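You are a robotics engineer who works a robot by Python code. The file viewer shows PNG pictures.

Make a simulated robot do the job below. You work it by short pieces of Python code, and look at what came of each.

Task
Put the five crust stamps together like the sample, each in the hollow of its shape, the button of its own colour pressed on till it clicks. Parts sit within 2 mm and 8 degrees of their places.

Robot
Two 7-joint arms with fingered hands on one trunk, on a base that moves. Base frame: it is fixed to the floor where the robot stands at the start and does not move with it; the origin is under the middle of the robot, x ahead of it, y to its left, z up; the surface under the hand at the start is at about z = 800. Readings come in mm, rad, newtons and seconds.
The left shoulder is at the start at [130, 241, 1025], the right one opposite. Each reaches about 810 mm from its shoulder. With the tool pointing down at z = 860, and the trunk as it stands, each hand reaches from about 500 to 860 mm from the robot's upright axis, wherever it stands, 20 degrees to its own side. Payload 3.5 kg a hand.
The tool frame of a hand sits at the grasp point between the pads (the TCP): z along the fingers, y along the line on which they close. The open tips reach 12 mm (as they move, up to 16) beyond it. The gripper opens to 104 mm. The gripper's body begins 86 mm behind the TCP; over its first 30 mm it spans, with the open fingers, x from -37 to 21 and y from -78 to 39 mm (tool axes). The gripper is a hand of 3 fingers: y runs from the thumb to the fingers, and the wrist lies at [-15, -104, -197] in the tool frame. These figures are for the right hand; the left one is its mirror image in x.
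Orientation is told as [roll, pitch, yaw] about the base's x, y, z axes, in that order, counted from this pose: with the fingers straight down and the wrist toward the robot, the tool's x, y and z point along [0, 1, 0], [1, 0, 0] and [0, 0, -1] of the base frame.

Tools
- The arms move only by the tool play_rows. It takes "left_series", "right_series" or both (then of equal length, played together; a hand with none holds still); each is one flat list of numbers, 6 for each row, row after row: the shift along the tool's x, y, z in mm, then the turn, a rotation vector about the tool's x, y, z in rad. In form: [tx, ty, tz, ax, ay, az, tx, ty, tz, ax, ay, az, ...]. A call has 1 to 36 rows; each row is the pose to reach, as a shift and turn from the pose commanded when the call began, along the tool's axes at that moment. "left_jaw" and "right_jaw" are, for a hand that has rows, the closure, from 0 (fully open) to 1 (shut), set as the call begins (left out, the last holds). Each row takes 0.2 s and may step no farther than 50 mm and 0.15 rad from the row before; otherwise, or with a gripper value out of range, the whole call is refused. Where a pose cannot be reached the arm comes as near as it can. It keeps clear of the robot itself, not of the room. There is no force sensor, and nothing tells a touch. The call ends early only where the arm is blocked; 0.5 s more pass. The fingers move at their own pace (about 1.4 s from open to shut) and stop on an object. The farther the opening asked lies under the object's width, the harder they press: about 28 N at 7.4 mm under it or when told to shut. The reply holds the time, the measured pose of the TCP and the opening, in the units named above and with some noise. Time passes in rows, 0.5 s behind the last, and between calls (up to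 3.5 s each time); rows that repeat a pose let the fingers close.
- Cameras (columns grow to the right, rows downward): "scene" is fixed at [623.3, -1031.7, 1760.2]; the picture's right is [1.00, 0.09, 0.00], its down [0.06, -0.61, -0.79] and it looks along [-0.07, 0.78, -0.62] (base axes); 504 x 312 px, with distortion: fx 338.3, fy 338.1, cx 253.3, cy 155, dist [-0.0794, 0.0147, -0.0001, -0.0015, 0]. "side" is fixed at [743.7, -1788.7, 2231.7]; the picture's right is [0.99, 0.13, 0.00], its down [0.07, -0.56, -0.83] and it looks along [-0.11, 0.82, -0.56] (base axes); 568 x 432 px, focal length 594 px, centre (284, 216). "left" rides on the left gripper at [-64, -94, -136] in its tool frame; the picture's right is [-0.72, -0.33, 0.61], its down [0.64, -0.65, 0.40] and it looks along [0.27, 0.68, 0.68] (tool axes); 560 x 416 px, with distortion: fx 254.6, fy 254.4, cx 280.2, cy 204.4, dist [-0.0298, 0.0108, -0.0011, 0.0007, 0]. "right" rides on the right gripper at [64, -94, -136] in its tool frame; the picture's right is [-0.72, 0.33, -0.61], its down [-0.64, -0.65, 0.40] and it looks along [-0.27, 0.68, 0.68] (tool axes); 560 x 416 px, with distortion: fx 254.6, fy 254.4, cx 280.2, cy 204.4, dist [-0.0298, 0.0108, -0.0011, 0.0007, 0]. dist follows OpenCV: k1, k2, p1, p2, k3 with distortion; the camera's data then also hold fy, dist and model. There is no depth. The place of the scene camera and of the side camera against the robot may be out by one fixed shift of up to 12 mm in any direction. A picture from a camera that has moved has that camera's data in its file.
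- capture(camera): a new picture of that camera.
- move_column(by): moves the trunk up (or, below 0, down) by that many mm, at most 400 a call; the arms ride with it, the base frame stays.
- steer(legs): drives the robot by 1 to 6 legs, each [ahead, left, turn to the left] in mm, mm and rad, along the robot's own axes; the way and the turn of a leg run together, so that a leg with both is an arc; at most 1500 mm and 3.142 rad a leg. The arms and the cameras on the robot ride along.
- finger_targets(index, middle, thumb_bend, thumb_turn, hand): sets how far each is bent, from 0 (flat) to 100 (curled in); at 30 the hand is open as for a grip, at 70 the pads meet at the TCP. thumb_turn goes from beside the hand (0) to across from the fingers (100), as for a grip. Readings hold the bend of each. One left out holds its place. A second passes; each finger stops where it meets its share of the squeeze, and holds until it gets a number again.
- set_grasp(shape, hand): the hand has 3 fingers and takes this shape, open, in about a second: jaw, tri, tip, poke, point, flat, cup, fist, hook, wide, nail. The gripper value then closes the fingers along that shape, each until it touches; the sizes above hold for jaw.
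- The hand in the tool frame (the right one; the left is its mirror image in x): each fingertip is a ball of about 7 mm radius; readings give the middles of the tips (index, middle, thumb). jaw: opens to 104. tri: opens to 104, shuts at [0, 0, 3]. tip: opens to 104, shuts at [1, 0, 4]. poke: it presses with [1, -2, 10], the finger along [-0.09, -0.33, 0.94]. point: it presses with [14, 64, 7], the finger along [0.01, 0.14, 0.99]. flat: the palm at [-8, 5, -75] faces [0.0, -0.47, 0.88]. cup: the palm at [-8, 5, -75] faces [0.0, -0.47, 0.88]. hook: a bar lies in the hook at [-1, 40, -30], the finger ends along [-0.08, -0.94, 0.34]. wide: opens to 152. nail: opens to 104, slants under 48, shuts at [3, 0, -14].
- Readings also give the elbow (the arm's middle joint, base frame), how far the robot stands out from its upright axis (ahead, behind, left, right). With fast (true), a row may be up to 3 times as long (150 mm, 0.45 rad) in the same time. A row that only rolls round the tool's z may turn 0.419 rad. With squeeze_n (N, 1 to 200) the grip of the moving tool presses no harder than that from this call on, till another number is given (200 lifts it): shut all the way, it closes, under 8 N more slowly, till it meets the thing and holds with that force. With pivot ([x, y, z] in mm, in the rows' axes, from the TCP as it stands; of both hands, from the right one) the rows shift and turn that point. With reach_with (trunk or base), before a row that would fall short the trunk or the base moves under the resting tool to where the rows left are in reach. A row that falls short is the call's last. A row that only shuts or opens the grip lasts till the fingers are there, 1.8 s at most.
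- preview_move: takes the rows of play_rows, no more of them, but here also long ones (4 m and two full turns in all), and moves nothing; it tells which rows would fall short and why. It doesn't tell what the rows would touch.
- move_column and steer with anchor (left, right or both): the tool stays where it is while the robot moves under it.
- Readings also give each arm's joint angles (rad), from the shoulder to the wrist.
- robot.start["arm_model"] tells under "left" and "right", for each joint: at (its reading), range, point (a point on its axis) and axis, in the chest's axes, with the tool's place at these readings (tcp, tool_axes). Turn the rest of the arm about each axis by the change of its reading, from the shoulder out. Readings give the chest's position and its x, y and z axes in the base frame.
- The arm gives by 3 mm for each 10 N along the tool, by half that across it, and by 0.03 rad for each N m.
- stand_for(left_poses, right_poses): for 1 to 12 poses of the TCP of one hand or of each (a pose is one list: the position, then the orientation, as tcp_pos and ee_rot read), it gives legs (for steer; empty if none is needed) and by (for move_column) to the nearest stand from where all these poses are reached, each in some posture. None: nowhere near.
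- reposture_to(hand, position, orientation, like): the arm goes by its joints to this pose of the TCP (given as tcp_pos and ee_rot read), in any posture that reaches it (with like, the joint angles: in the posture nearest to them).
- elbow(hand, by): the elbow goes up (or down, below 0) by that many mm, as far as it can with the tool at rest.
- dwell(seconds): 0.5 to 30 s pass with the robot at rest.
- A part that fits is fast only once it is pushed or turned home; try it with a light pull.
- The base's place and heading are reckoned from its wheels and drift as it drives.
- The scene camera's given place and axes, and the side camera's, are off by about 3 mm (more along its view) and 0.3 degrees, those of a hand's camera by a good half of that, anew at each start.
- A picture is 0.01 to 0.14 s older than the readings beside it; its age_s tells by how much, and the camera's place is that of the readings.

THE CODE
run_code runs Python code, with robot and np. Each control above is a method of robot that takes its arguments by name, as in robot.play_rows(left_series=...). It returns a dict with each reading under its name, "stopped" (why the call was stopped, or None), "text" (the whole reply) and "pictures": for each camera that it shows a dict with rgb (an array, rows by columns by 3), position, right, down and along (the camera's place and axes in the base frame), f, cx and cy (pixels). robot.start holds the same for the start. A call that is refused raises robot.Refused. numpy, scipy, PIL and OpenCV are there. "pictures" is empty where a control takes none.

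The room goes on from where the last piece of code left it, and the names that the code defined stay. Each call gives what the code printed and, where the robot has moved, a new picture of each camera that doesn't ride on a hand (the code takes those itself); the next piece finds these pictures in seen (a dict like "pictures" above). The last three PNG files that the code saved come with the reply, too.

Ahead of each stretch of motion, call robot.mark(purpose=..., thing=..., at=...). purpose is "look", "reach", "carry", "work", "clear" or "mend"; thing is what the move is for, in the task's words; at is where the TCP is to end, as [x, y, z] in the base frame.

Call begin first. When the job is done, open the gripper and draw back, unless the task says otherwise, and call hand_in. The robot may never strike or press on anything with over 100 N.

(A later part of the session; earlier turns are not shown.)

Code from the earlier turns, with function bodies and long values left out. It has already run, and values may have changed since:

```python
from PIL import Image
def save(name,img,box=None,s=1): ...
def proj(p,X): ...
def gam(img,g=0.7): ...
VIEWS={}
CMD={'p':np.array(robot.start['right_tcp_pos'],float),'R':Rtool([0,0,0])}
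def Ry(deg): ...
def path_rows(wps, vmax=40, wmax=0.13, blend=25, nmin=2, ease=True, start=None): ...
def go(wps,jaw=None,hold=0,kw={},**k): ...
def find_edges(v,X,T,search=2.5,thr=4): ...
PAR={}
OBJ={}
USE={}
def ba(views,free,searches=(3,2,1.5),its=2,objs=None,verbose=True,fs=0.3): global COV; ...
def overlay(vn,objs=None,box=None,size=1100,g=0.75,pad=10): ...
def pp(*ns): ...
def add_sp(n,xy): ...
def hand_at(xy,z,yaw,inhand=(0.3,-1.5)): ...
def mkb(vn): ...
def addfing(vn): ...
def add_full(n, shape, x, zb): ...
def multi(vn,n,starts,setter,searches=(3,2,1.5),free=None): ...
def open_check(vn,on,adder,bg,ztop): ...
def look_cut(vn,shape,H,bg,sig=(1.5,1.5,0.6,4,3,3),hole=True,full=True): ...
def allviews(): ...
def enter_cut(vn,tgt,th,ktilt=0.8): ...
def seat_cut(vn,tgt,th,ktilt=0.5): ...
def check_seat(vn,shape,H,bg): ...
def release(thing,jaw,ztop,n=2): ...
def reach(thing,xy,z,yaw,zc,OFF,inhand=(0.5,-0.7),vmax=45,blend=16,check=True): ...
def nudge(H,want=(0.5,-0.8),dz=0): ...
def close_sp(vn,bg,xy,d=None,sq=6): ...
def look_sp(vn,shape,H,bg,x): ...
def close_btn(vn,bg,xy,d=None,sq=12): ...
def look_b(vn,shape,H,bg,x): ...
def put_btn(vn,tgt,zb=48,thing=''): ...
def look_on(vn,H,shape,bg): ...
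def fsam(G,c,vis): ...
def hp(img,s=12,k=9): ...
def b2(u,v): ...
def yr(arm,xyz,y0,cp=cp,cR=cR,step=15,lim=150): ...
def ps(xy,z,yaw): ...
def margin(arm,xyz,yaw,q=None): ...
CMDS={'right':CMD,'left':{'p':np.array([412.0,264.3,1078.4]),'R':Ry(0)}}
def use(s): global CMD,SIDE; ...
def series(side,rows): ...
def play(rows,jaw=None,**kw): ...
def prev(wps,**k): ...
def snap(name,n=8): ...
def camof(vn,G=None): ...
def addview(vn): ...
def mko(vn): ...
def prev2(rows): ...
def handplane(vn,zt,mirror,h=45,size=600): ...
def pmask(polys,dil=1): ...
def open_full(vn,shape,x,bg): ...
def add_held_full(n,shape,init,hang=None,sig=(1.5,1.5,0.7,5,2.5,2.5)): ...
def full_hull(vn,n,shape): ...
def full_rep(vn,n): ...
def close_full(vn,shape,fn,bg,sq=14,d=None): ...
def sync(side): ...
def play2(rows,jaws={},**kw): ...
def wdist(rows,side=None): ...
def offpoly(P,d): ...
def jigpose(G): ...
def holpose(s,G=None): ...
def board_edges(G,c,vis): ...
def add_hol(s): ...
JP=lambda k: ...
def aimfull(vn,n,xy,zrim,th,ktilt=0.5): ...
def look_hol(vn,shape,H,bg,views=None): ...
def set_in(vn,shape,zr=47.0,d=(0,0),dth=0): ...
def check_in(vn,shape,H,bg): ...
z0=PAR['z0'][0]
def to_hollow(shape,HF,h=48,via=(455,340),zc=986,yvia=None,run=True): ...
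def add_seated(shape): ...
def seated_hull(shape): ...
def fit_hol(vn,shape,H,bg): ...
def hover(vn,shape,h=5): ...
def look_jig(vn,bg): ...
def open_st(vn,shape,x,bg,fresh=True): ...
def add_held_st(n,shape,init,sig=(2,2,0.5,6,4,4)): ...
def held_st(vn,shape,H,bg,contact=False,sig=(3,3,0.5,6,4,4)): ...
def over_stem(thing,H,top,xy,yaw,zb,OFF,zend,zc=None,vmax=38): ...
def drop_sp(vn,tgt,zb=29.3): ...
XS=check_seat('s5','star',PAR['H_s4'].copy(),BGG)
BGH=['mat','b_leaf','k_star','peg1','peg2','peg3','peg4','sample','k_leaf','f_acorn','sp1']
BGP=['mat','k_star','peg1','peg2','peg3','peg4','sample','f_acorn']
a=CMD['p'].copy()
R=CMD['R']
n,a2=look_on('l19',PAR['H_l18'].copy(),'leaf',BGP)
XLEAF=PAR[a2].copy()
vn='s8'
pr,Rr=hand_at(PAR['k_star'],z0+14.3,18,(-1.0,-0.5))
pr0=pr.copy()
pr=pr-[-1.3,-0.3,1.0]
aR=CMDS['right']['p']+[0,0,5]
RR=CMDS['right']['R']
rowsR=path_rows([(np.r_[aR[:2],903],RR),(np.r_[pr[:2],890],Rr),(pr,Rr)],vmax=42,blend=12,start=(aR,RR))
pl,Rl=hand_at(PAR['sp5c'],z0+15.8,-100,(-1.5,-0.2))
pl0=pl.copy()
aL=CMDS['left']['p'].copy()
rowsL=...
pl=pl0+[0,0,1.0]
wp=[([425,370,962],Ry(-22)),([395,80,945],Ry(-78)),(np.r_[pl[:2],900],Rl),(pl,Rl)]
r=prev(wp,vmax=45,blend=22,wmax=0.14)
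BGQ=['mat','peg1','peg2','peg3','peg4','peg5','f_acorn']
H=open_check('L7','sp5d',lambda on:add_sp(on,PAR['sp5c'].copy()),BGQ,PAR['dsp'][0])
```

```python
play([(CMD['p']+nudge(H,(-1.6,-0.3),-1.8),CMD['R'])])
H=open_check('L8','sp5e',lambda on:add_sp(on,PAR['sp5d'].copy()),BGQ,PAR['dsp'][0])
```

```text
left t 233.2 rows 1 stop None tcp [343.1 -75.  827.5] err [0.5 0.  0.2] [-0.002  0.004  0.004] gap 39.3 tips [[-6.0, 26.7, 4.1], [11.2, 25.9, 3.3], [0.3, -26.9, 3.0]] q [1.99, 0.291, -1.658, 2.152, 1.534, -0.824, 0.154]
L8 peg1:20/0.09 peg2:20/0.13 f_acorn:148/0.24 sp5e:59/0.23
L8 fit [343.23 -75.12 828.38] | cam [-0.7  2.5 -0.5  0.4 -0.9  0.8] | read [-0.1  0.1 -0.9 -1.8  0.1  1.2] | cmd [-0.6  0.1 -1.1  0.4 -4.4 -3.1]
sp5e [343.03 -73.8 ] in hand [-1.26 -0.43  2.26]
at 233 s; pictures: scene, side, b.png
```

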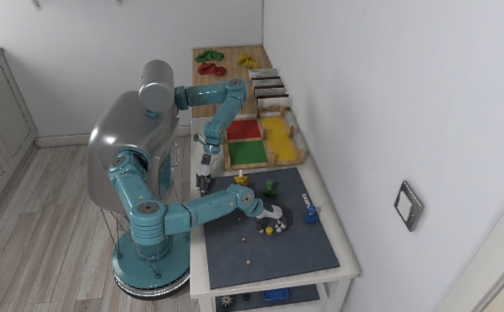

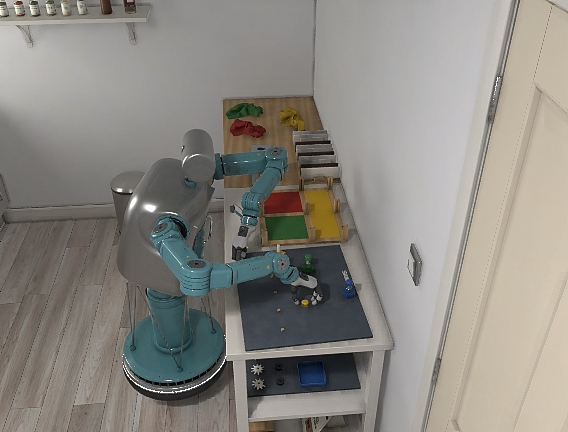

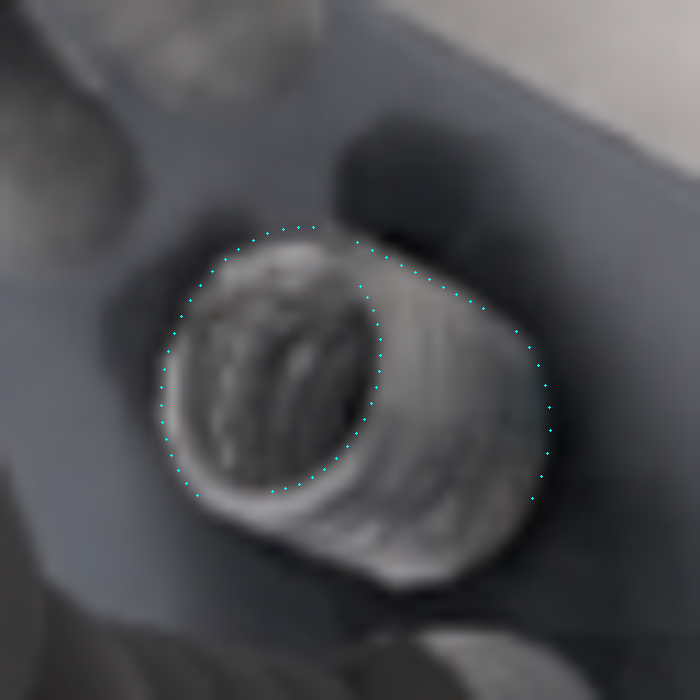

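```python
H=close_sp('L9',BGQ,PAR['sp5e'].copy())
save('a.png',gam(VIEWS['L9']['rgb'],0.7),(240,200,380,330),7)
```

```text
left t 235.1 rows 1 stop None tcp [343.1 -75.  827.5] err [0.5 0.  0.2] [-0.002  0.004  0.004] gap 8.7 tips [[-6.2, 14.0, 3.4], [11.6, 7.4, 3.3], [-0.5, -13.1, 3.8]] q [1.99, 0.291, -1.658, 2.152, 1.534, -0.824, 0.154]
21.7 (39, 0.30304053953862997) [341.63 -74.97]
20.7 (36, 0.3349707362495352) [341.8  -75.02]
20.0 (39, 0.3664615447460501) [341.61 -74.71]
in hand [ 0.14 -1.61  2.28 99.81  0.    0.  ]
L9 fit [343.23 -75.11 828.36] | cam [-0.7  2.5 -0.6  0.9 -1.2  0.5] | read [-0.1  0.1 -0.9 -1.5 -0.   1. ] | cmd [-0.6  0.1 -1.1  0.7 -4.5 -3.4]
at 235 s; pictures: scene, side, c.png, a.png
```

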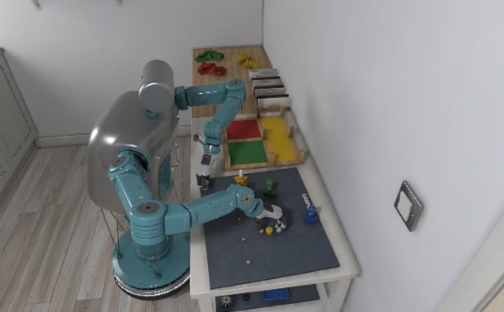

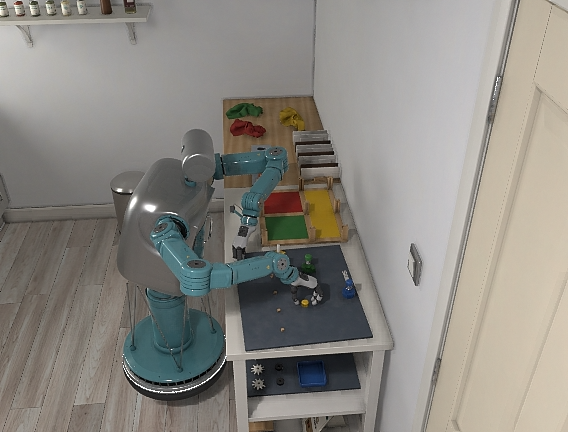

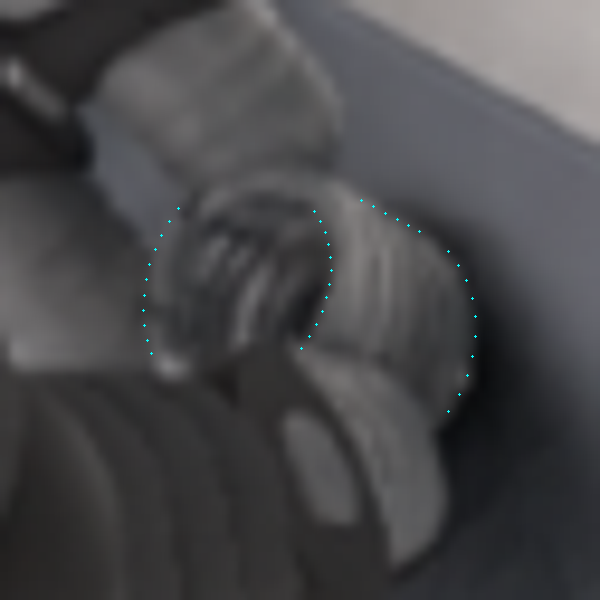

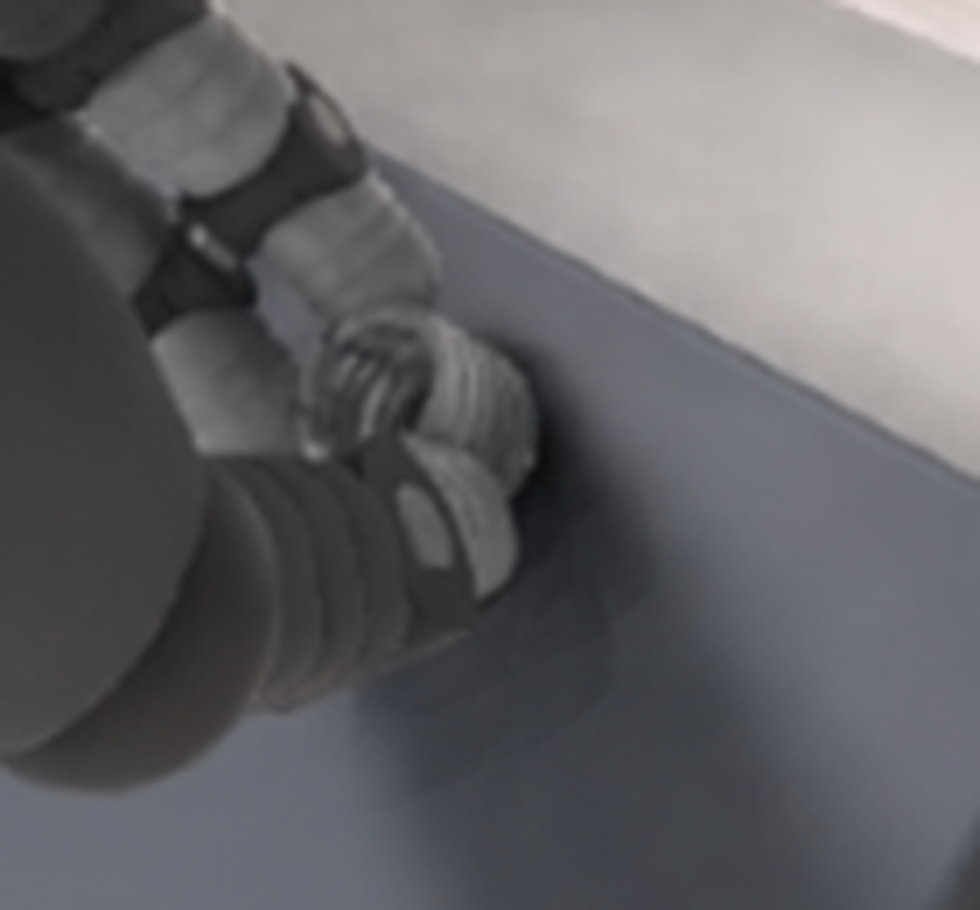

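```python
H[3]=0
over_stem('spring',H,PAR['dsp'][0],XS[:2],-22,64.5,np.array([1.0,0.5,0.8]),z0+45)
BGS=['mat','peg1','peg2','peg3','peg4','sample','f_acorn','f_leaf']
look_sp('L10','star',H,BGS,XS)
save('a.png',gam(VIEWS['L10']['rgb'],0.8),None,2.2)
```

```text
every row is in reach
316.0
left t 238.3 rows 14 stop None tcp [479.  -16.8 893.4] err [ 0.3 -0.   1.3] [-0.001 -0.001 -0.001] gap 7.7 tips [[-6.4, 13.4, 4.3], [11.3, 7.1, 4.2], [-0.3, -13.9, 3.2]] q [2.286, 0.332, -1.709, 2.121, 1.234, -1.281, 1.51]
96.0 (125, 0.14302829007503032) [479.47 -18.38  26.83]
96.0 (125, 0.13927489897233902) [479.47 -18.38  26.83]
96.0 (125, 0.13911048213601657) [479.47 -18.38  26.83]
26.4 (49, 0.2772452255393604) [ 0.05 -2.17  2.12 -0.    0.28  0.7 ]
26.3 (48, 0.27434699658931555) [ 0.08 -2.2   2.11 -0.    0.25  0.81]
22.6 (48, 0.4017046880652654) [-0.33 -2.03  2.12 -0.    0.53 -0.39]
L10 mat:34/0.08 peg1:20/0.18 peg2:20/0.11 peg3:20/0.10 peg4:20/0.12 sample:176/0.21 f_acorn:170/0.18 f_leaf:166/0.20 H_L10:48/0.24 a_star:125/0.14
  H_L10 [ 0.05 -2.19  2.12  0.    0.27  0.64] +-[0.39 0.25 0.46 1.   1.03 1.56]
  a_star [479.46 -18.34  26.85] +-[0.1  0.12 0.23]
  a_star_t [-0.   -0.05] +-[0.34 0.14]
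L10 fit [479.44 -16.35 892.69] | cam [-1.9  1.  -0.3  0.1  0.1  0.3] | read [-0.4 -0.4  0.7  0.3 -0.4  0.4] | cmd [-0.7 -0.4 -0.6  1.6  0.2  1.4]
bottom [478.51 -18.27 876.46] top [478.66 -18.39 894.46] over mat 64.2
at 238 s; pictures: scene, side, b.png, a.png
```

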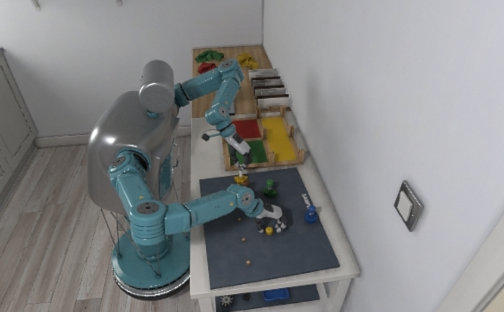

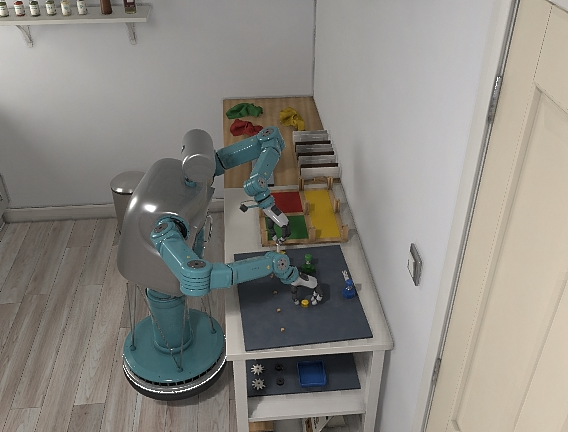

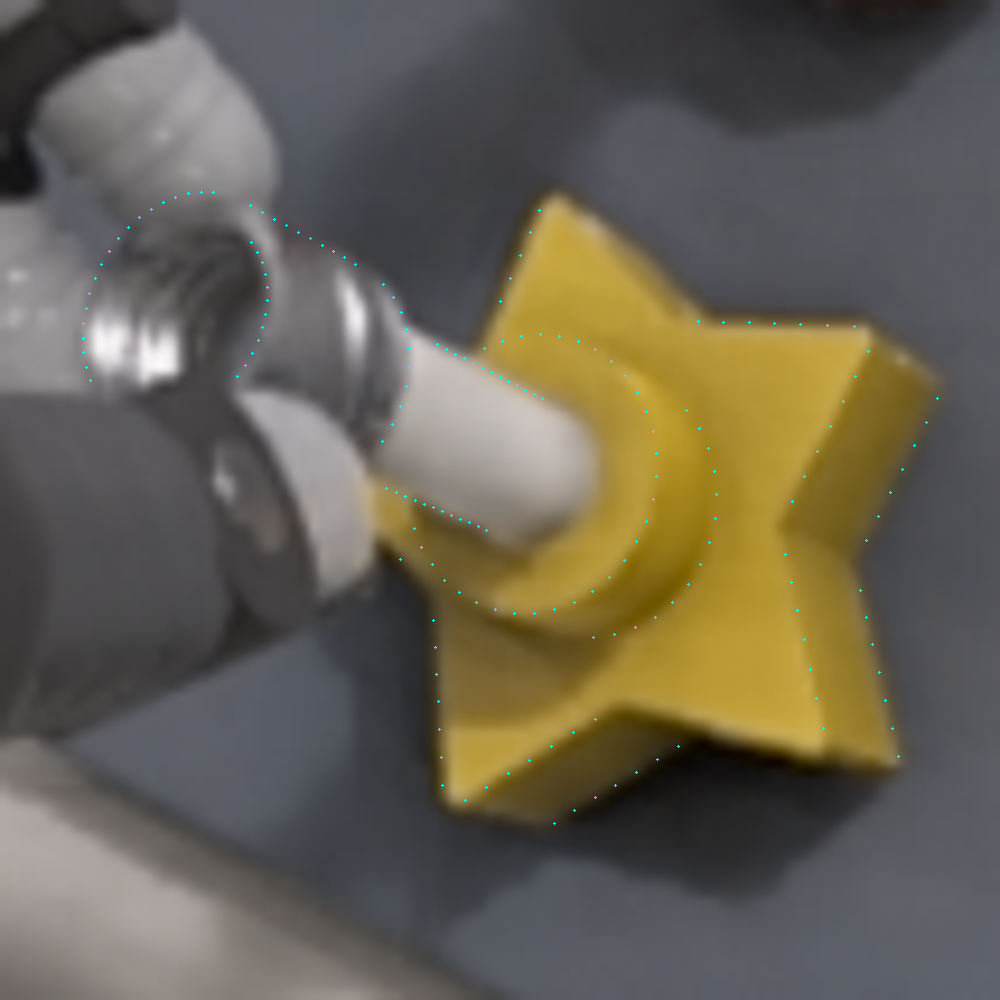

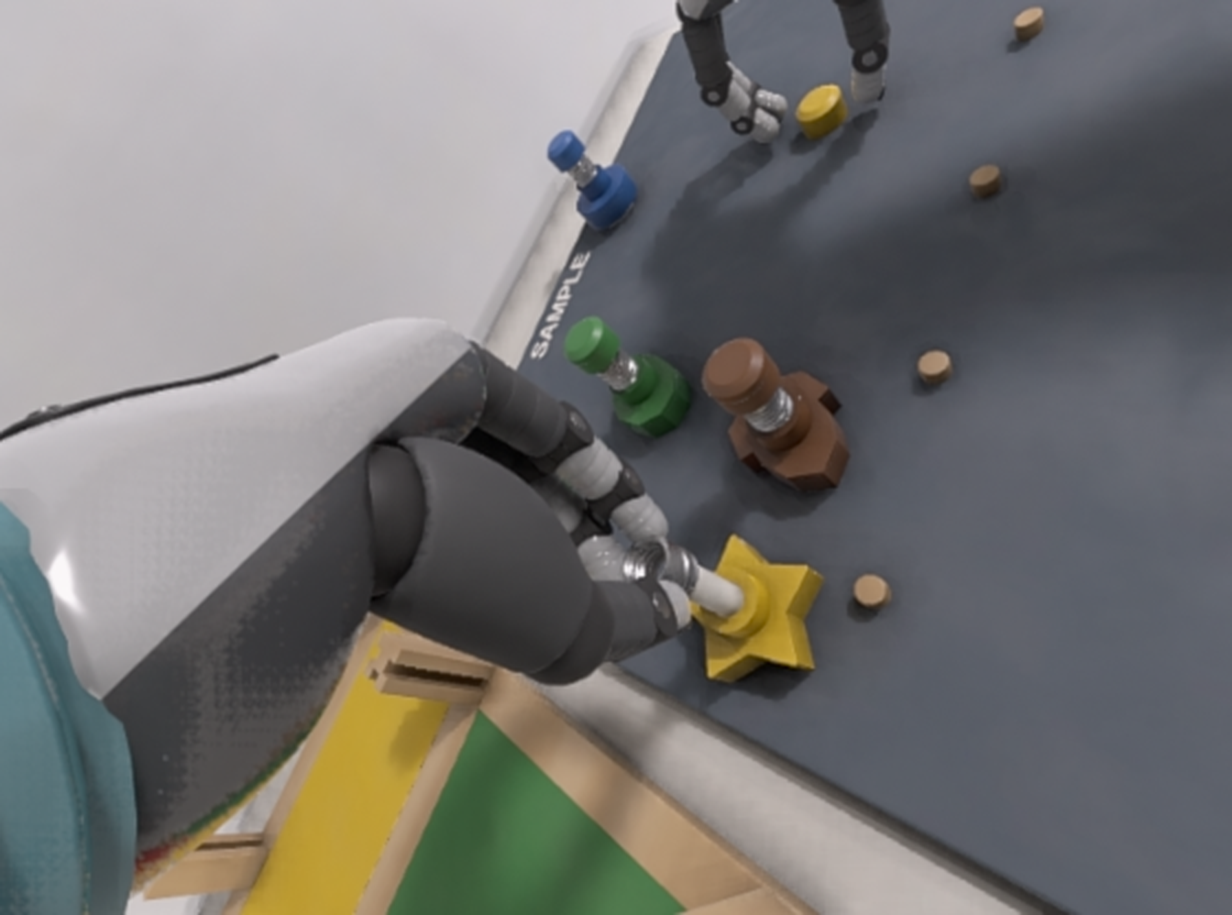

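```python
XS=PAR['a_star'].copy()
drop_sp('L10',XS[:2]+[-0.2,0],zb=29.0)
```

```text
left t 239.9 rows 6 stop None tcp [480.6 -16.8 858. ] err [ 1.2 -0.   1.1] [ 0.001 -0.002 -0.002] gap 8.7 tips [[-6.4, 14.3, 3.6], [11.3, 7.1, 4.2], [-1.3, -13.0, 3.2]] q [2.215, 0.318, -1.775, 2.133, 1.121, -1.255, 1.562]
at 240 s; pictures: scene, side, a.png
```

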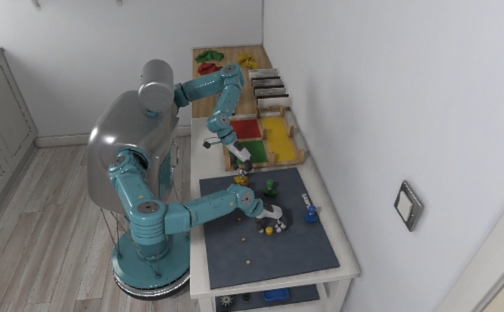

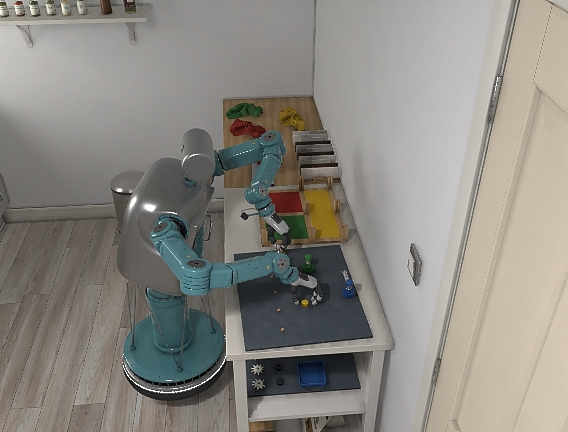

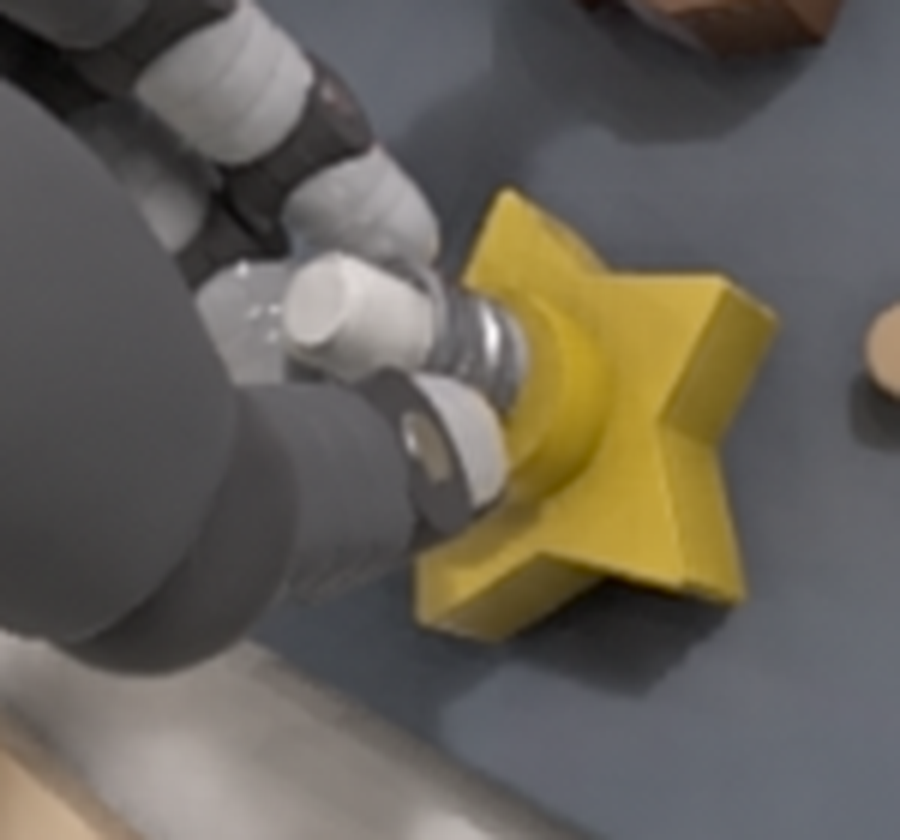

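```python
release('spring',0.6,900)
reach('acorn stamp',PAR['f_acorn'][:2]+PAR['f_acorn_b'][:2],z0+64.3,-15,904,np.array([0.8,0.3,0.6]),inhand=(-1.5,0.3),vmax=36,blend=10)
BGT=['mat','peg1','peg2','peg3','peg4','sample','f_leaf']
fn,H=open_full('L11','acorn',PAR['f_acorn'].copy(),BGT)
save('a.png',gam(VIEWS['L11']['rgb'],0.8),None,2.2)
```

```text
left t 241.7 rows 2 stop None tcp [480.5 -16.8 857.9] err [ 1.1 -0.   1. ] [ 0.001 -0.004 -0.002] gap 39.1 tips [[-6.2, 28.4, 5.0], [10.6, 28.1, 4.4], [0.0, -29.0, 3.1]] q [2.215, 0.318, -1.775, 2.133, 1.119, -1.255, 1.562]
every row is in reach
left t 243.4 rows 6 stop None tcp [508.6 -91.1 876.6] err [0.2 0.1 0.6] [ 0.003 -0.003 -0.003] gap 39.3 tips [[-6.2, 28.4, 5.0], [10.6, 28.1, 4.4], [0.0, -29.0, 3.1]] q [2.231, 0.044, -1.747, 1.794, 1.216, -1.304, 1.587]
60.1 (136, 0.35538486294550564) [507.66 -90.44 155.93]
57.8 (135, 0.3654662505905897) [507.69 -90.4  156.4 ]
57.6 (135, 0.34913022685531014) [507.77 -90.34 156.89]
L11 mat:26/0.16 peg1:20/0.08 peg2:20/0.09 peg3:20/0.07 peg4:20/0.12 sample:172/0.23 f_leaf:9/0.42 f_acorn_L11:137/0.18
  f_acorn_L11 [507.98 -89.93 157.79] +-[0.13 0.17 0.63]
  f_acorn_L11_b [-0.18 -0.48 51.49] +-[0.35 0.19 0.46]
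L11 fit [509.73 -90.46 876.11] | cam [-3.4  0.3 -0.9  1.7 -0.1  1.6] | read [-1.1 -0.6  0.5  2.1 -1.9  1.6] | cmd [-1.3 -0.7 -0.1 -1.2  1.1  4.8]
button top in hand [-1.87 -0.46  3.62]
at 243 s; pictures: scene, side, b.png, a.png
```

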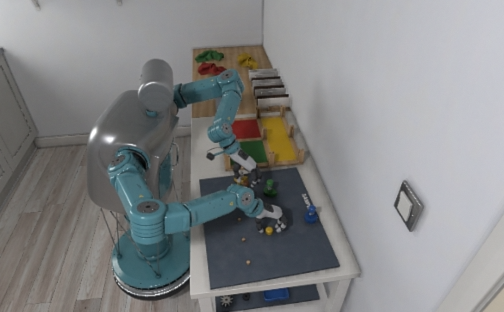

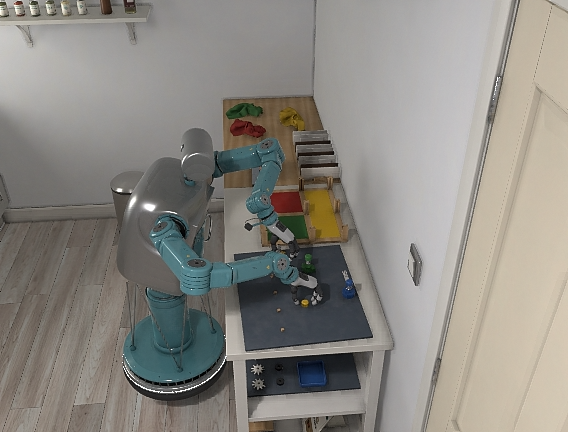

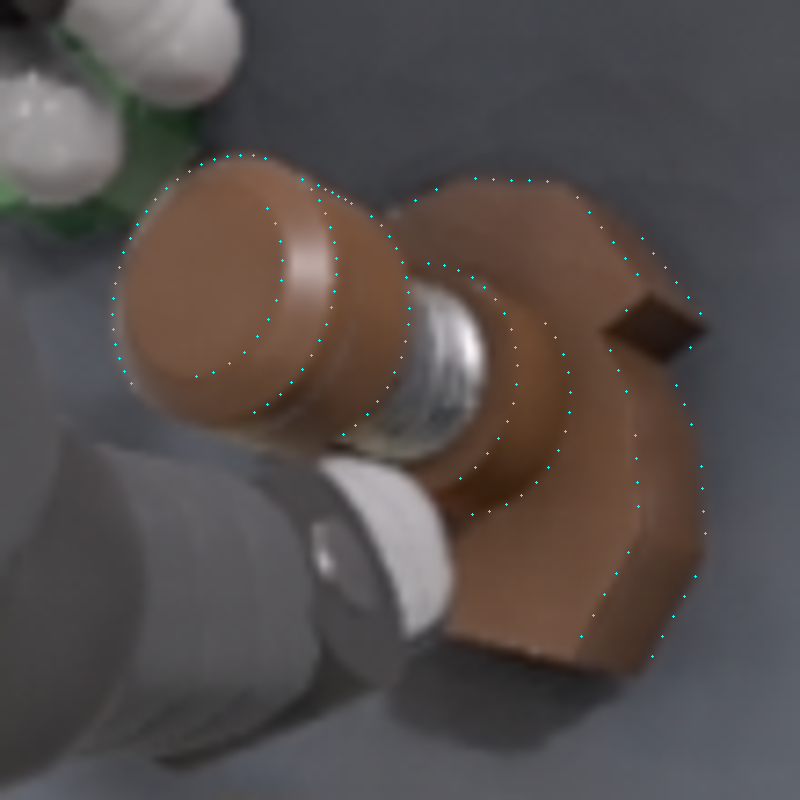

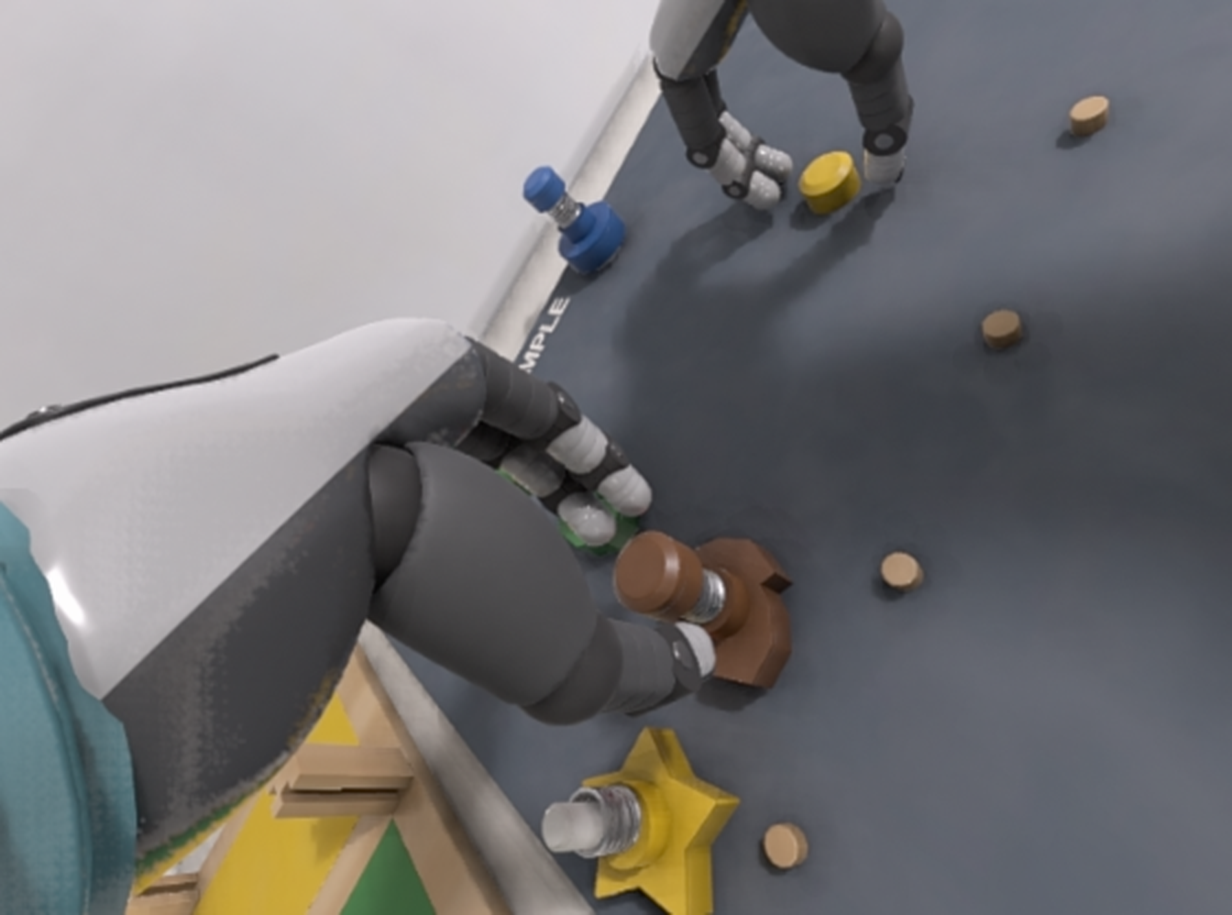

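```python
def lift_test(vn,shape,HF,bg,thing):
    q,t=holpose(shape); robot.mark(purpose='carry',thing=thing,at=[float(q[0]),float(q[1]),880.])
    a=CMD['p'].copy()
    play([(a+[0,0,3],CMD['R']),(a+[0,0,10],CMD['R'])],jaw=1.0,squeeze_n=16)
    v=snap(vn); addview(vn); mkb(vn); addfing(vn); n='H_'+vn; USE[vn]=list(bg)+[n]
    add_held_full(n,shape,HF,hang=(57,5),sig=(3,3,0.7,6,3,3))
    ba([vn],lambda k:k=='v:'+vn,objs=bg,searches=(4,3,2,1.5),verbose=False); res=[]
    for h in (55.5,58.5,61.5):
        PAR[n+'_h'][:]=[h,0,0]
        multi(vn,n,[HF+[dx,dy,0,0,0,0] for dx,dy in((0,0),(2,0),(2,1.5),(0,1.5))],lambda s: PAR.__setitem__(n,np.array(s,float)))
        c=camof(vn); X,T,V=OBJ[n]['f'](PAR,c,True); uv,nn,w=find_edges(c,X[V],T[V],1.5); r=((proj(c,X[V])-uv)*nn).sum(1)
        res.append((float((w*np.exp(-(r/0.5)**2)).sum()),PAR[n].copy(),h))
    _,PAR[n],h=max(res,key=lambda r:r[0]); PAR[n+'_h'][:]=[h,0,0]
    ba([vn],lambda k:k in(n,n+'_h'),objs=[n],searches=(1.5,1.5)); pp(n,n+'_h'); o,b,th=full_rep(vn,n); print('cutter over mat %.1f'%(b[2]-z0))
    Image.fromarray(overlay(vn,[n],size=800,pad=14)).save('a.png'); return PAR[n].copy()
BGT=['mat','peg1','peg2','peg3','peg4','sample']
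HF=close_full('L12','acorn',fn,BGT,sq=14)
assert abs(HF[1])<3.5
HF=lift_test('L13','acorn',HF,BGT,'acorn stamp')
```

```text
left t 244.7 rows 1 stop None tcp [508.6 -91.3 876.8] err [ 0.2 -0.1  0.8] [ 0.003 -0.005 -0.003] gap 18.5 tips [[-6.2, 13.8, 3.8], [11.7, 10.1, 3.9], [0.0, -23.4, 3.1]] q [2.232, 0.044, -1.747, 1.794, 1.216, -1.304, 1.587]
58.8 (126, 0.22003900587421973) [ -5.12  -0.51   3.84 172.7    0.55  -1.03]
48.4 (107, 0.2113393371174127) [ -4.08  -0.     3.91 173.23  -0.     0.1 ]
25.8 (57, 0.45190285285201104) [ -2.16   4.14   3.96 172.44  -0.95  -0.35]
L12 H_L12:123/0.19
  H_L12 [ -5.19  -0.56   3.85 172.68   0.39  -0.82] +-[0.25 0.16 0.27 0.7  0.36 0.41]
rim [504.82 -89.76 864.2 ] cutter bottom [505.95 -89.45 812.37] heading 157.4 tilt [-1.   -0.23] hang 51.85
left t 245.6 rows 2 stop None tcp [508.5 -91.1 885. ] err [ 0.1  0.1 -1. ] [ 0.003 -0.005 -0.003] gap 15.4 tips [[-6.2, 13.4, 4.1], [10.5, 10.9, 3.7], [1.0, -20.6, 3.0]] q [2.244, 0.045, -1.728, 1.789, 1.237, -1.314, 1.571]
52.4 (116, 0.3035129662298225) [ -4.03   0.17   3.58 172.37   0.5    0.62]
50.8 (103, 0.24133065386326896) [ -4.02   0.13   3.48 173.09   0.75   0.64]
50.5 (103, 0.236202805266296) [ -3.94   0.18   3.45 173.05   0.68   0.71]
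48.6 (104, 0.24534215666716908) [ -4.24   0.01   3.57 172.82   1.57  -0.79]
48.3 (103, 0.24159235147515135) [ -4.16   0.04   3.48 173.08   1.56  -0.79]
48.0 (108, 0.3593888793733781) [ -4.03   0.13   3.31 172.62   1.26  -0.75]
42.1 (107, 0.5095226505024953) [ -4.23   0.06   3.45 169.21   1.55  -1.09]
42.0 (102, 0.3659321618541317) [ -4.1    0.22   3.15 171.63   1.3   -2.03]
41.6 (108, 0.3812161192762763) [ -4.3    0.05   3.5  171.62   1.74  -2.05]
L13 H_L13:103/0.20
  H_L13 [ -4.01   0.12   3.43 173.1    1.06   0.21] +-[0.39 0.23 0.5  0.85 0.44 0.5 ]
  H_L13_h [56.46 -0.02 -0.01] +-[0.82 0.28 0.28]
rim [505.45 -89.39 873.52] cutter bottom [505.63 -88.24 817.08] heading 157.8 tilt [-0.16 -1.17] hang 56.46
cutter over mat 4.8
at 246 s; pictures: scene, side, b.png, a.png
```

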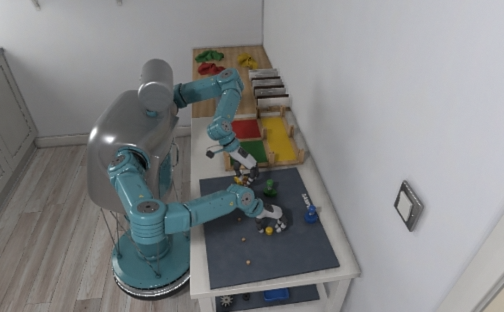

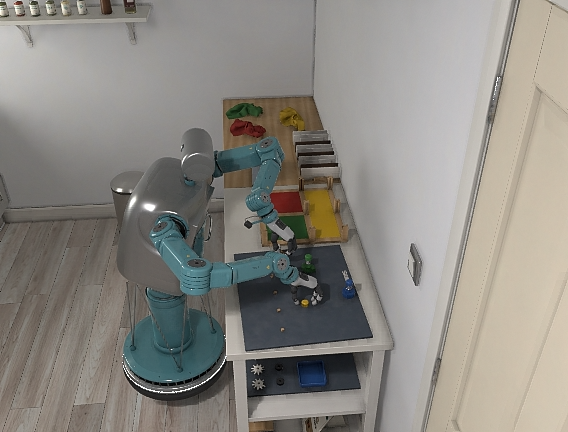

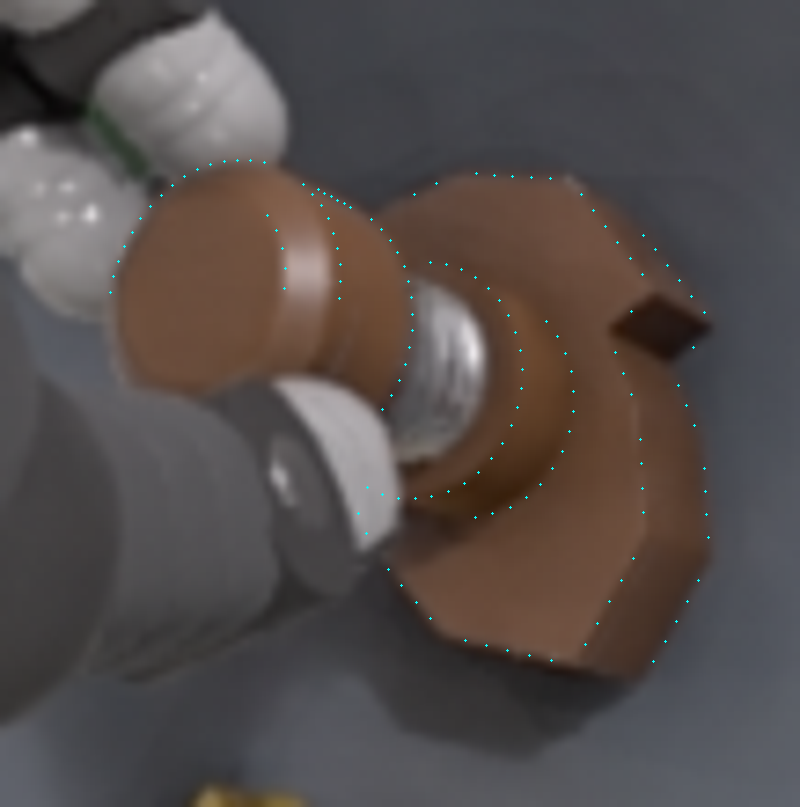

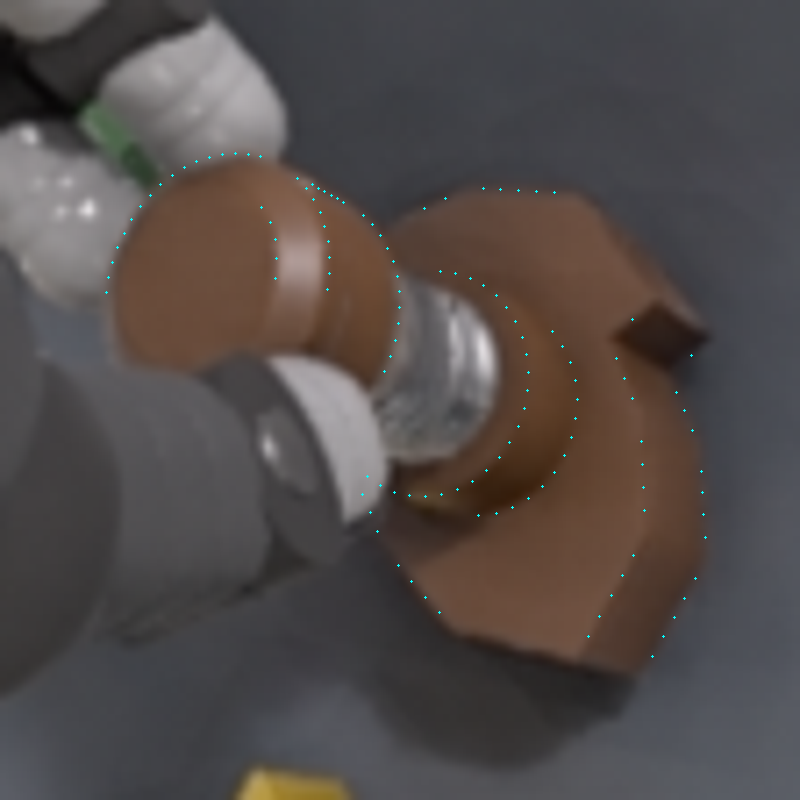

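```python
to_hollow('acorn',HF,h=42)
vn='J9'; v=snap(vn); addview(vn); save('a.png',gam(v['rgb'],0.8),None,2.2)
fit_hol('J9','acorn',HF,['board','hol_star','hol_acorn','hol_leaf','in_heart'])
```

```text
yaw 17.5 [413. 424. 416. 387. 360. 336. 315. 299. 288. 282. 282. 287. 294. 301. 314. 331. 352. 377. 404. 434. 465. 498. 519. 514. 511.]
every row is in reach
left t 251.0 rows 25 stop None tcp [285.1 755.6 928.2] err [-0.1 -0.2 -0.7] [-0.001  0.004 -0.   ] gap 14.4 tips [[-5.9, 12.3, 3.7], [10.5, 10.9, 3.7], [1.6, -19.6, 2.5]] q [2.503, 1.939, -1.386, 1.203, 1.37, -1.62, -0.511]
80.1 (140, 0.19813491718952986) [ -3.48   1.26   3.22 172.05  -0.3    0.6 ]
80.0 (139, 0.1987991963013585) [ -3.47   1.28   3.21 171.99  -0.31   0.62]
79.8 (139, 0.2069593857719862) [ -3.51   1.23   3.24 172.11  -0.27   0.58]
J9 H_J9:128/0.18
  H_J9 [ -3.44   1.26   3.27 171.98  -0.25   0.94] +-[0.29 0.19 0.33 0.7  0.3  0.37]
  H_J9_h [55.44 -0.21  0.07] +-[0.38 0.26 0.25]
J1 board:79/0.03 hol_pump:38/0.07 hol_star:30/0.05 hol_heart:21/0.07
J2 board:115/0.08 hol_pump:37/0.09
J3 board:109/0.07
J5 board:98/0.05 hol_star:56/0.07 hol_heart:28/0.04 hol_acorn:26/0.17 hol_leaf:24/0.08 in_pump:101/0.23
J6 board:88/0.04 hol_star:49/0.08 hol_acorn:17/0.12 hol_leaf:28/0.09 in_pump:90/0.28
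J8 board:100/0.04 hol_star:56/0.09 hol_acorn:17/0.08 hol_leaf:20/0.06 in_pump:79/0.20 in_heart:136/0.19
J9 board:71/0.05 hol_star:39/0.07 hol_acorn:26/0.06 hol_leaf:26/0.04 in_heart:109/0.21
  jig [325.27 536.21  11.03 819.04] +-[0.31 0.33 0.04 0.44]
  jigd [ 50.2   49.98 -41.69 339.37  74.3    4.19] +-[0.14 0.14 0.18 0.53 0.17 0.34]
  hold [3.34] +-[0.04]
  ho_pump [ 0.  -0.   0.2] +-[0.01 0.01 0.44]
  ho_star [ 0.16  0.27 -0.01] +-[0.12 0.23 0.12]
  ho_heart [  0.02   0.06 180.12] +-[0.18 0.3  0.44]
  ho_acorn [ -0.17  -0.14 179.62] +-[0.16 0.39 0.45]
  ho_leaf [ 0.05 -0.   -0.07] +-[0.16 0.52 0.58]
  in_pump [-0.41 -0.11  0.53 47.33] +-[0.15 0.28 0.56 0.19]
  in_heart [ 0.14  0.92 -0.03 46.74] +-[0.18 0.15 0.68 0.25]
  v:J9 [-0.31 -0.29 -0.3   0.01  0.3   0.1 ] +-[0.32 0.36 0.32 0.24 0.29 0.18]
rim [280.78 756.38 915.41] cutter bottom [279.94 755.76 859.98] heading -170.6 tilt [1.1 0.6] hang 55.44
hollow [282.48 754.84 819.04] 190.6 stamp - hollow [-2.54  0.92 40.94] -1.2
at 251 s; pictures: scene, side, a.png, b.png
```

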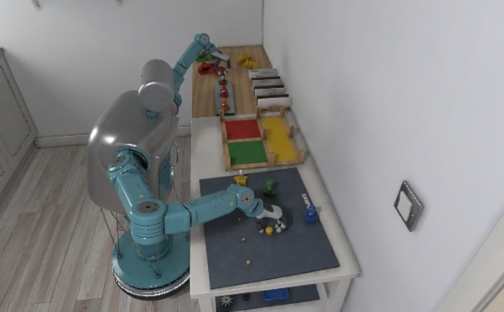

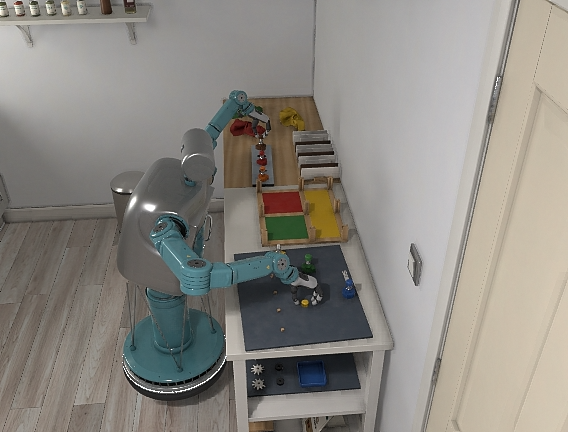

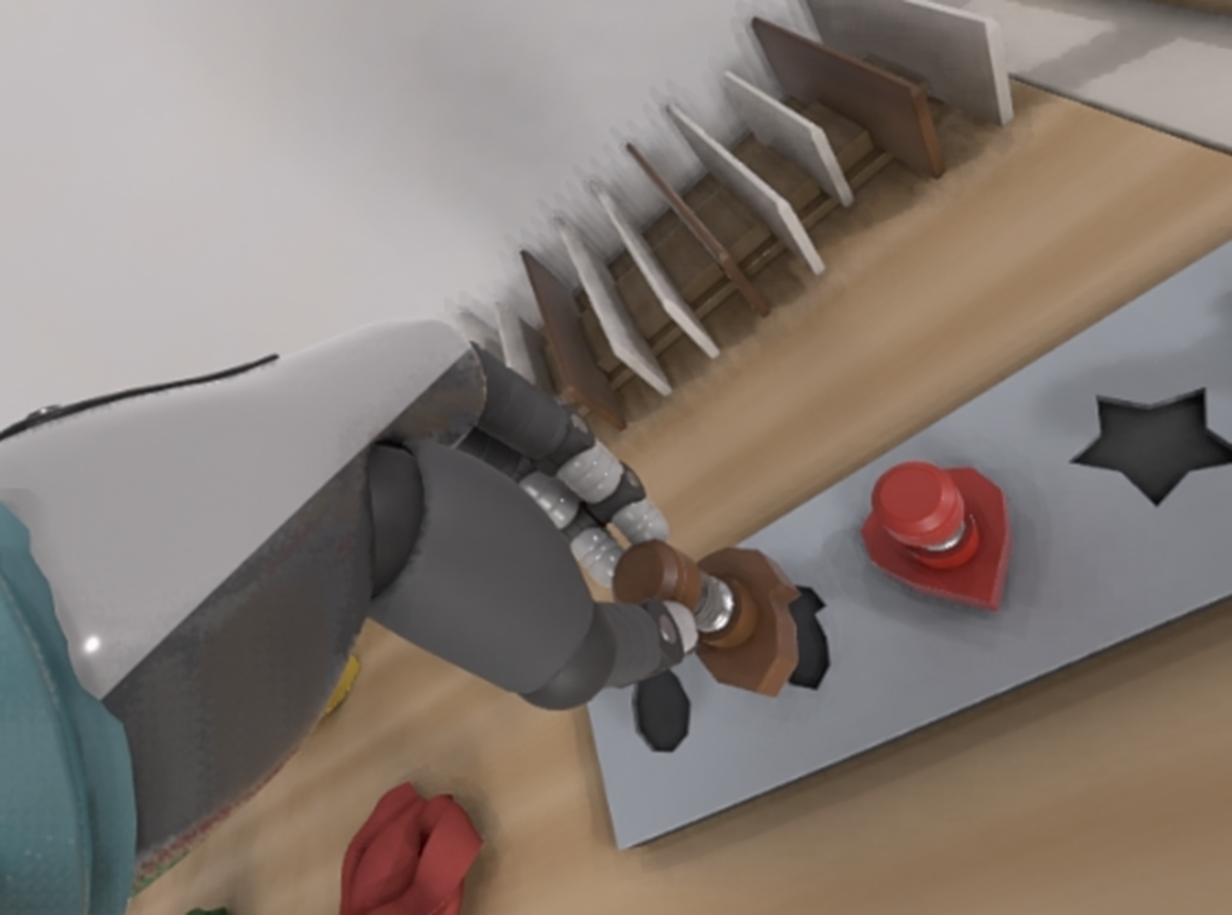

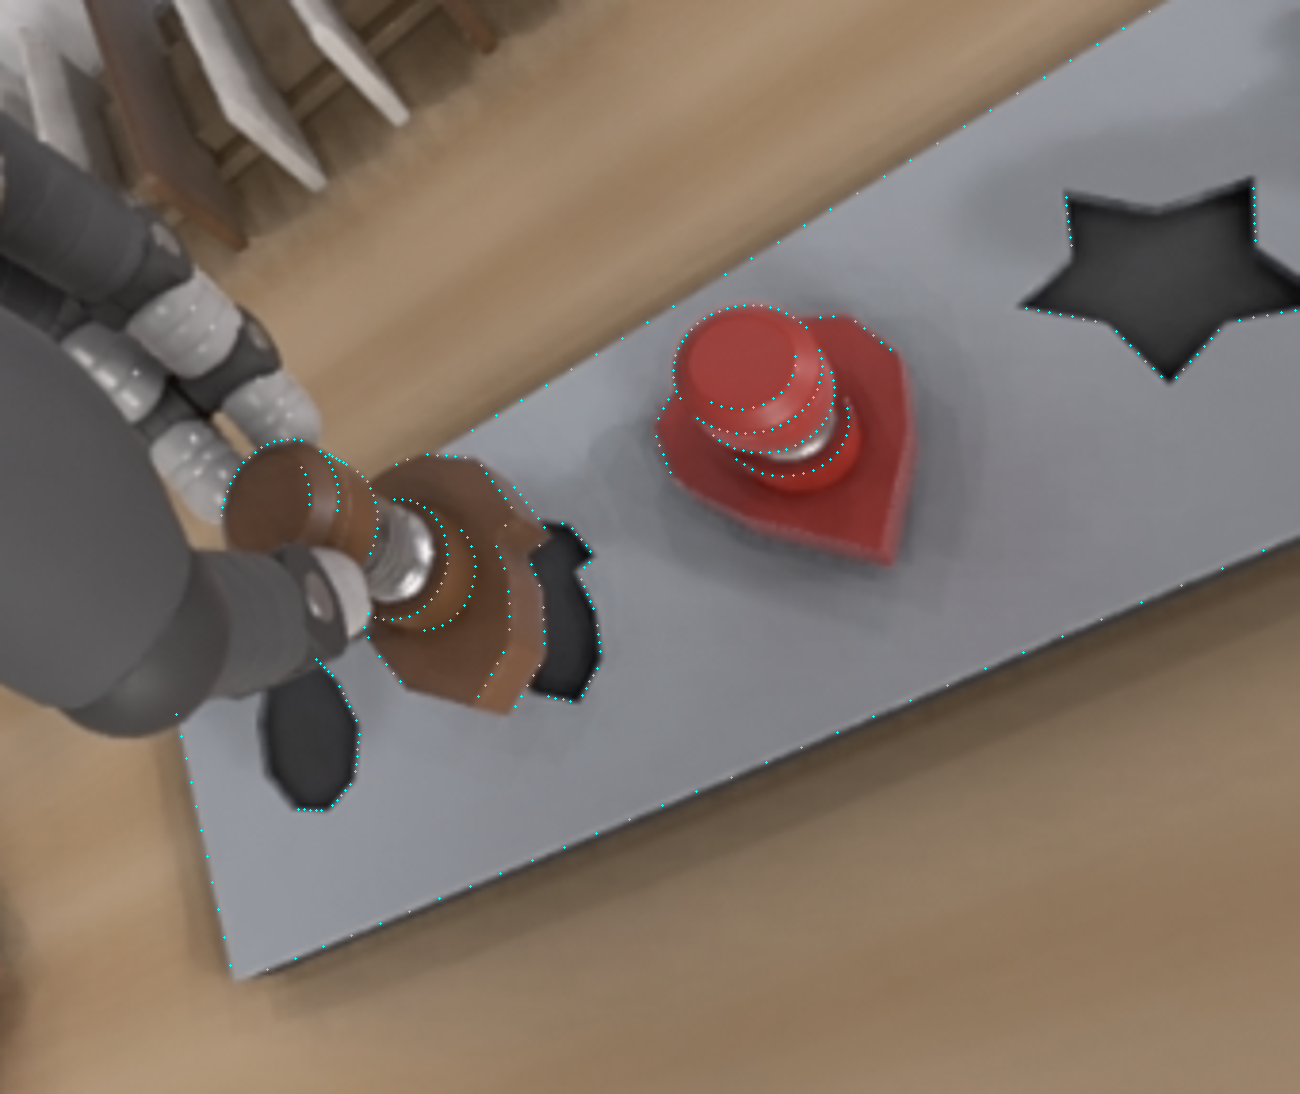

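```python
PAR['ho_acorn'][2]=179.85
hover('J9','acorn')
vn='J10'; v=snap(vn); addview(vn)
fit_hol('J10','acorn',PAR['H_J9'].copy(),['board','hol_star','hol_leaf','in_heart'])
```

```text
left t 252.1 rows 3 stop None tcp [288.6 754.6 893. ] err [ 1.8  0.2 -0.1] [-0.    -0.005  0.002] gap 14.1 tips [[-5.9, 12.3, 3.7], [10.5, 10.9, 3.7], [1.6, -19.6, 2.5]] q [2.519, 2.026, -1.501, 1.286, 1.403, -1.497, -0.476]
62.4 (131, 0.2798867359839941) [ -3.47   1.3    3.04 171.3   -0.45   1.08]
61.6 (132, 0.2940673889355291) [ -3.5    1.14   3.08 171.42  -0.28   1.04]
61.5 (131, 0.2914901131891866) [ -3.49   1.27   3.06 171.51  -0.38   1.06]
J10 H_J10:125/0.23
  H_J10 [ -3.53   1.18   3.08 171.45  -0.04   0.97] +-[0.31 0.2  0.34 0.9  0.37 0.42]
  H_J10_h [55.77 -0.11  0.17] +-[0.39 0.26 0.27]
J1 board:79/0.03 hol_pump:38/0.07 hol_star:30/0.06 hol_heart:21/0.08
J2 board:115/0.08 hol_pump:37/0.09
J3 board:109/0.07
J5 board:98/0.05 hol_star:56/0.07 hol_heart:28/0.04 hol_acorn:26/0.16 hol_leaf:24/0.07 in_pump:101/0.23
J6 board:88/0.04 hol_star:49/0.07 hol_acorn:17/0.13 hol_leaf:28/0.09 in_pump:90/0.29
J8 board:100/0.04 hol_star:56/0.11 hol_acorn:17/0.07 hol_leaf:20/0.05 in_pump:79/0.19 in_heart:136/0.19
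J9 board:71/0.05 hol_star:39/0.06 hol_acorn:26/0.06 hol_leaf:26/0.04 in_heart:110/0.20
J10 board:67/0.05 hol_star:28/0.06 hol_leaf:21/0.05 in_heart:161/0.25
  jig [325.34 536.22  11.03 819.18] +-[0.29 0.31 0.04 0.38]
  jigd [ 50.17  49.96 -41.68 339.27  74.28   4.24] +-[0.13 0.13 0.18 0.46 0.17 0.33]
  hold [3.33] +-[0.04]
  ho_pump [ 0.   -0.    0.19] +-[0.01 0.01 0.44]
  ho_star [0.16 0.29 0.03] +-[0.12 0.23 0.11]
  ho_heart [  0.02   0.07 180.14] +-[0.18 0.3  0.44]
  ho_acorn [ -0.16  -0.14 179.65] +-[0.16 0.39 0.45]
  ho_leaf [ 0.06 -0.01 -0.07] +-[0.15 0.52 0.56]
  in_pump [-0.43 -0.12  0.56 47.3 ] +-[0.14 0.28 0.56 0.19]
  in_heart [ 0.13  0.85  0.22 46.67] +-[0.17 0.14 0.57 0.19]
  v:J10 [-0.54  0.09 -0.25 -0.03  0.23 -0.15] +-[0.28 0.31 0.29 0.2  0.27 0.17]
rim [283.97 754.35 880.31] cutter bottom [284.2  754.26 824.54] heading -169.6 tilt [-0.09 -0.07] hang 55.77
hollow [282.58 754.77 819.18] 190.7 stamp - hollow [ 1.62 -0.51  5.36] -0.3
at 252 s; pictures: scene, side, b.png
```

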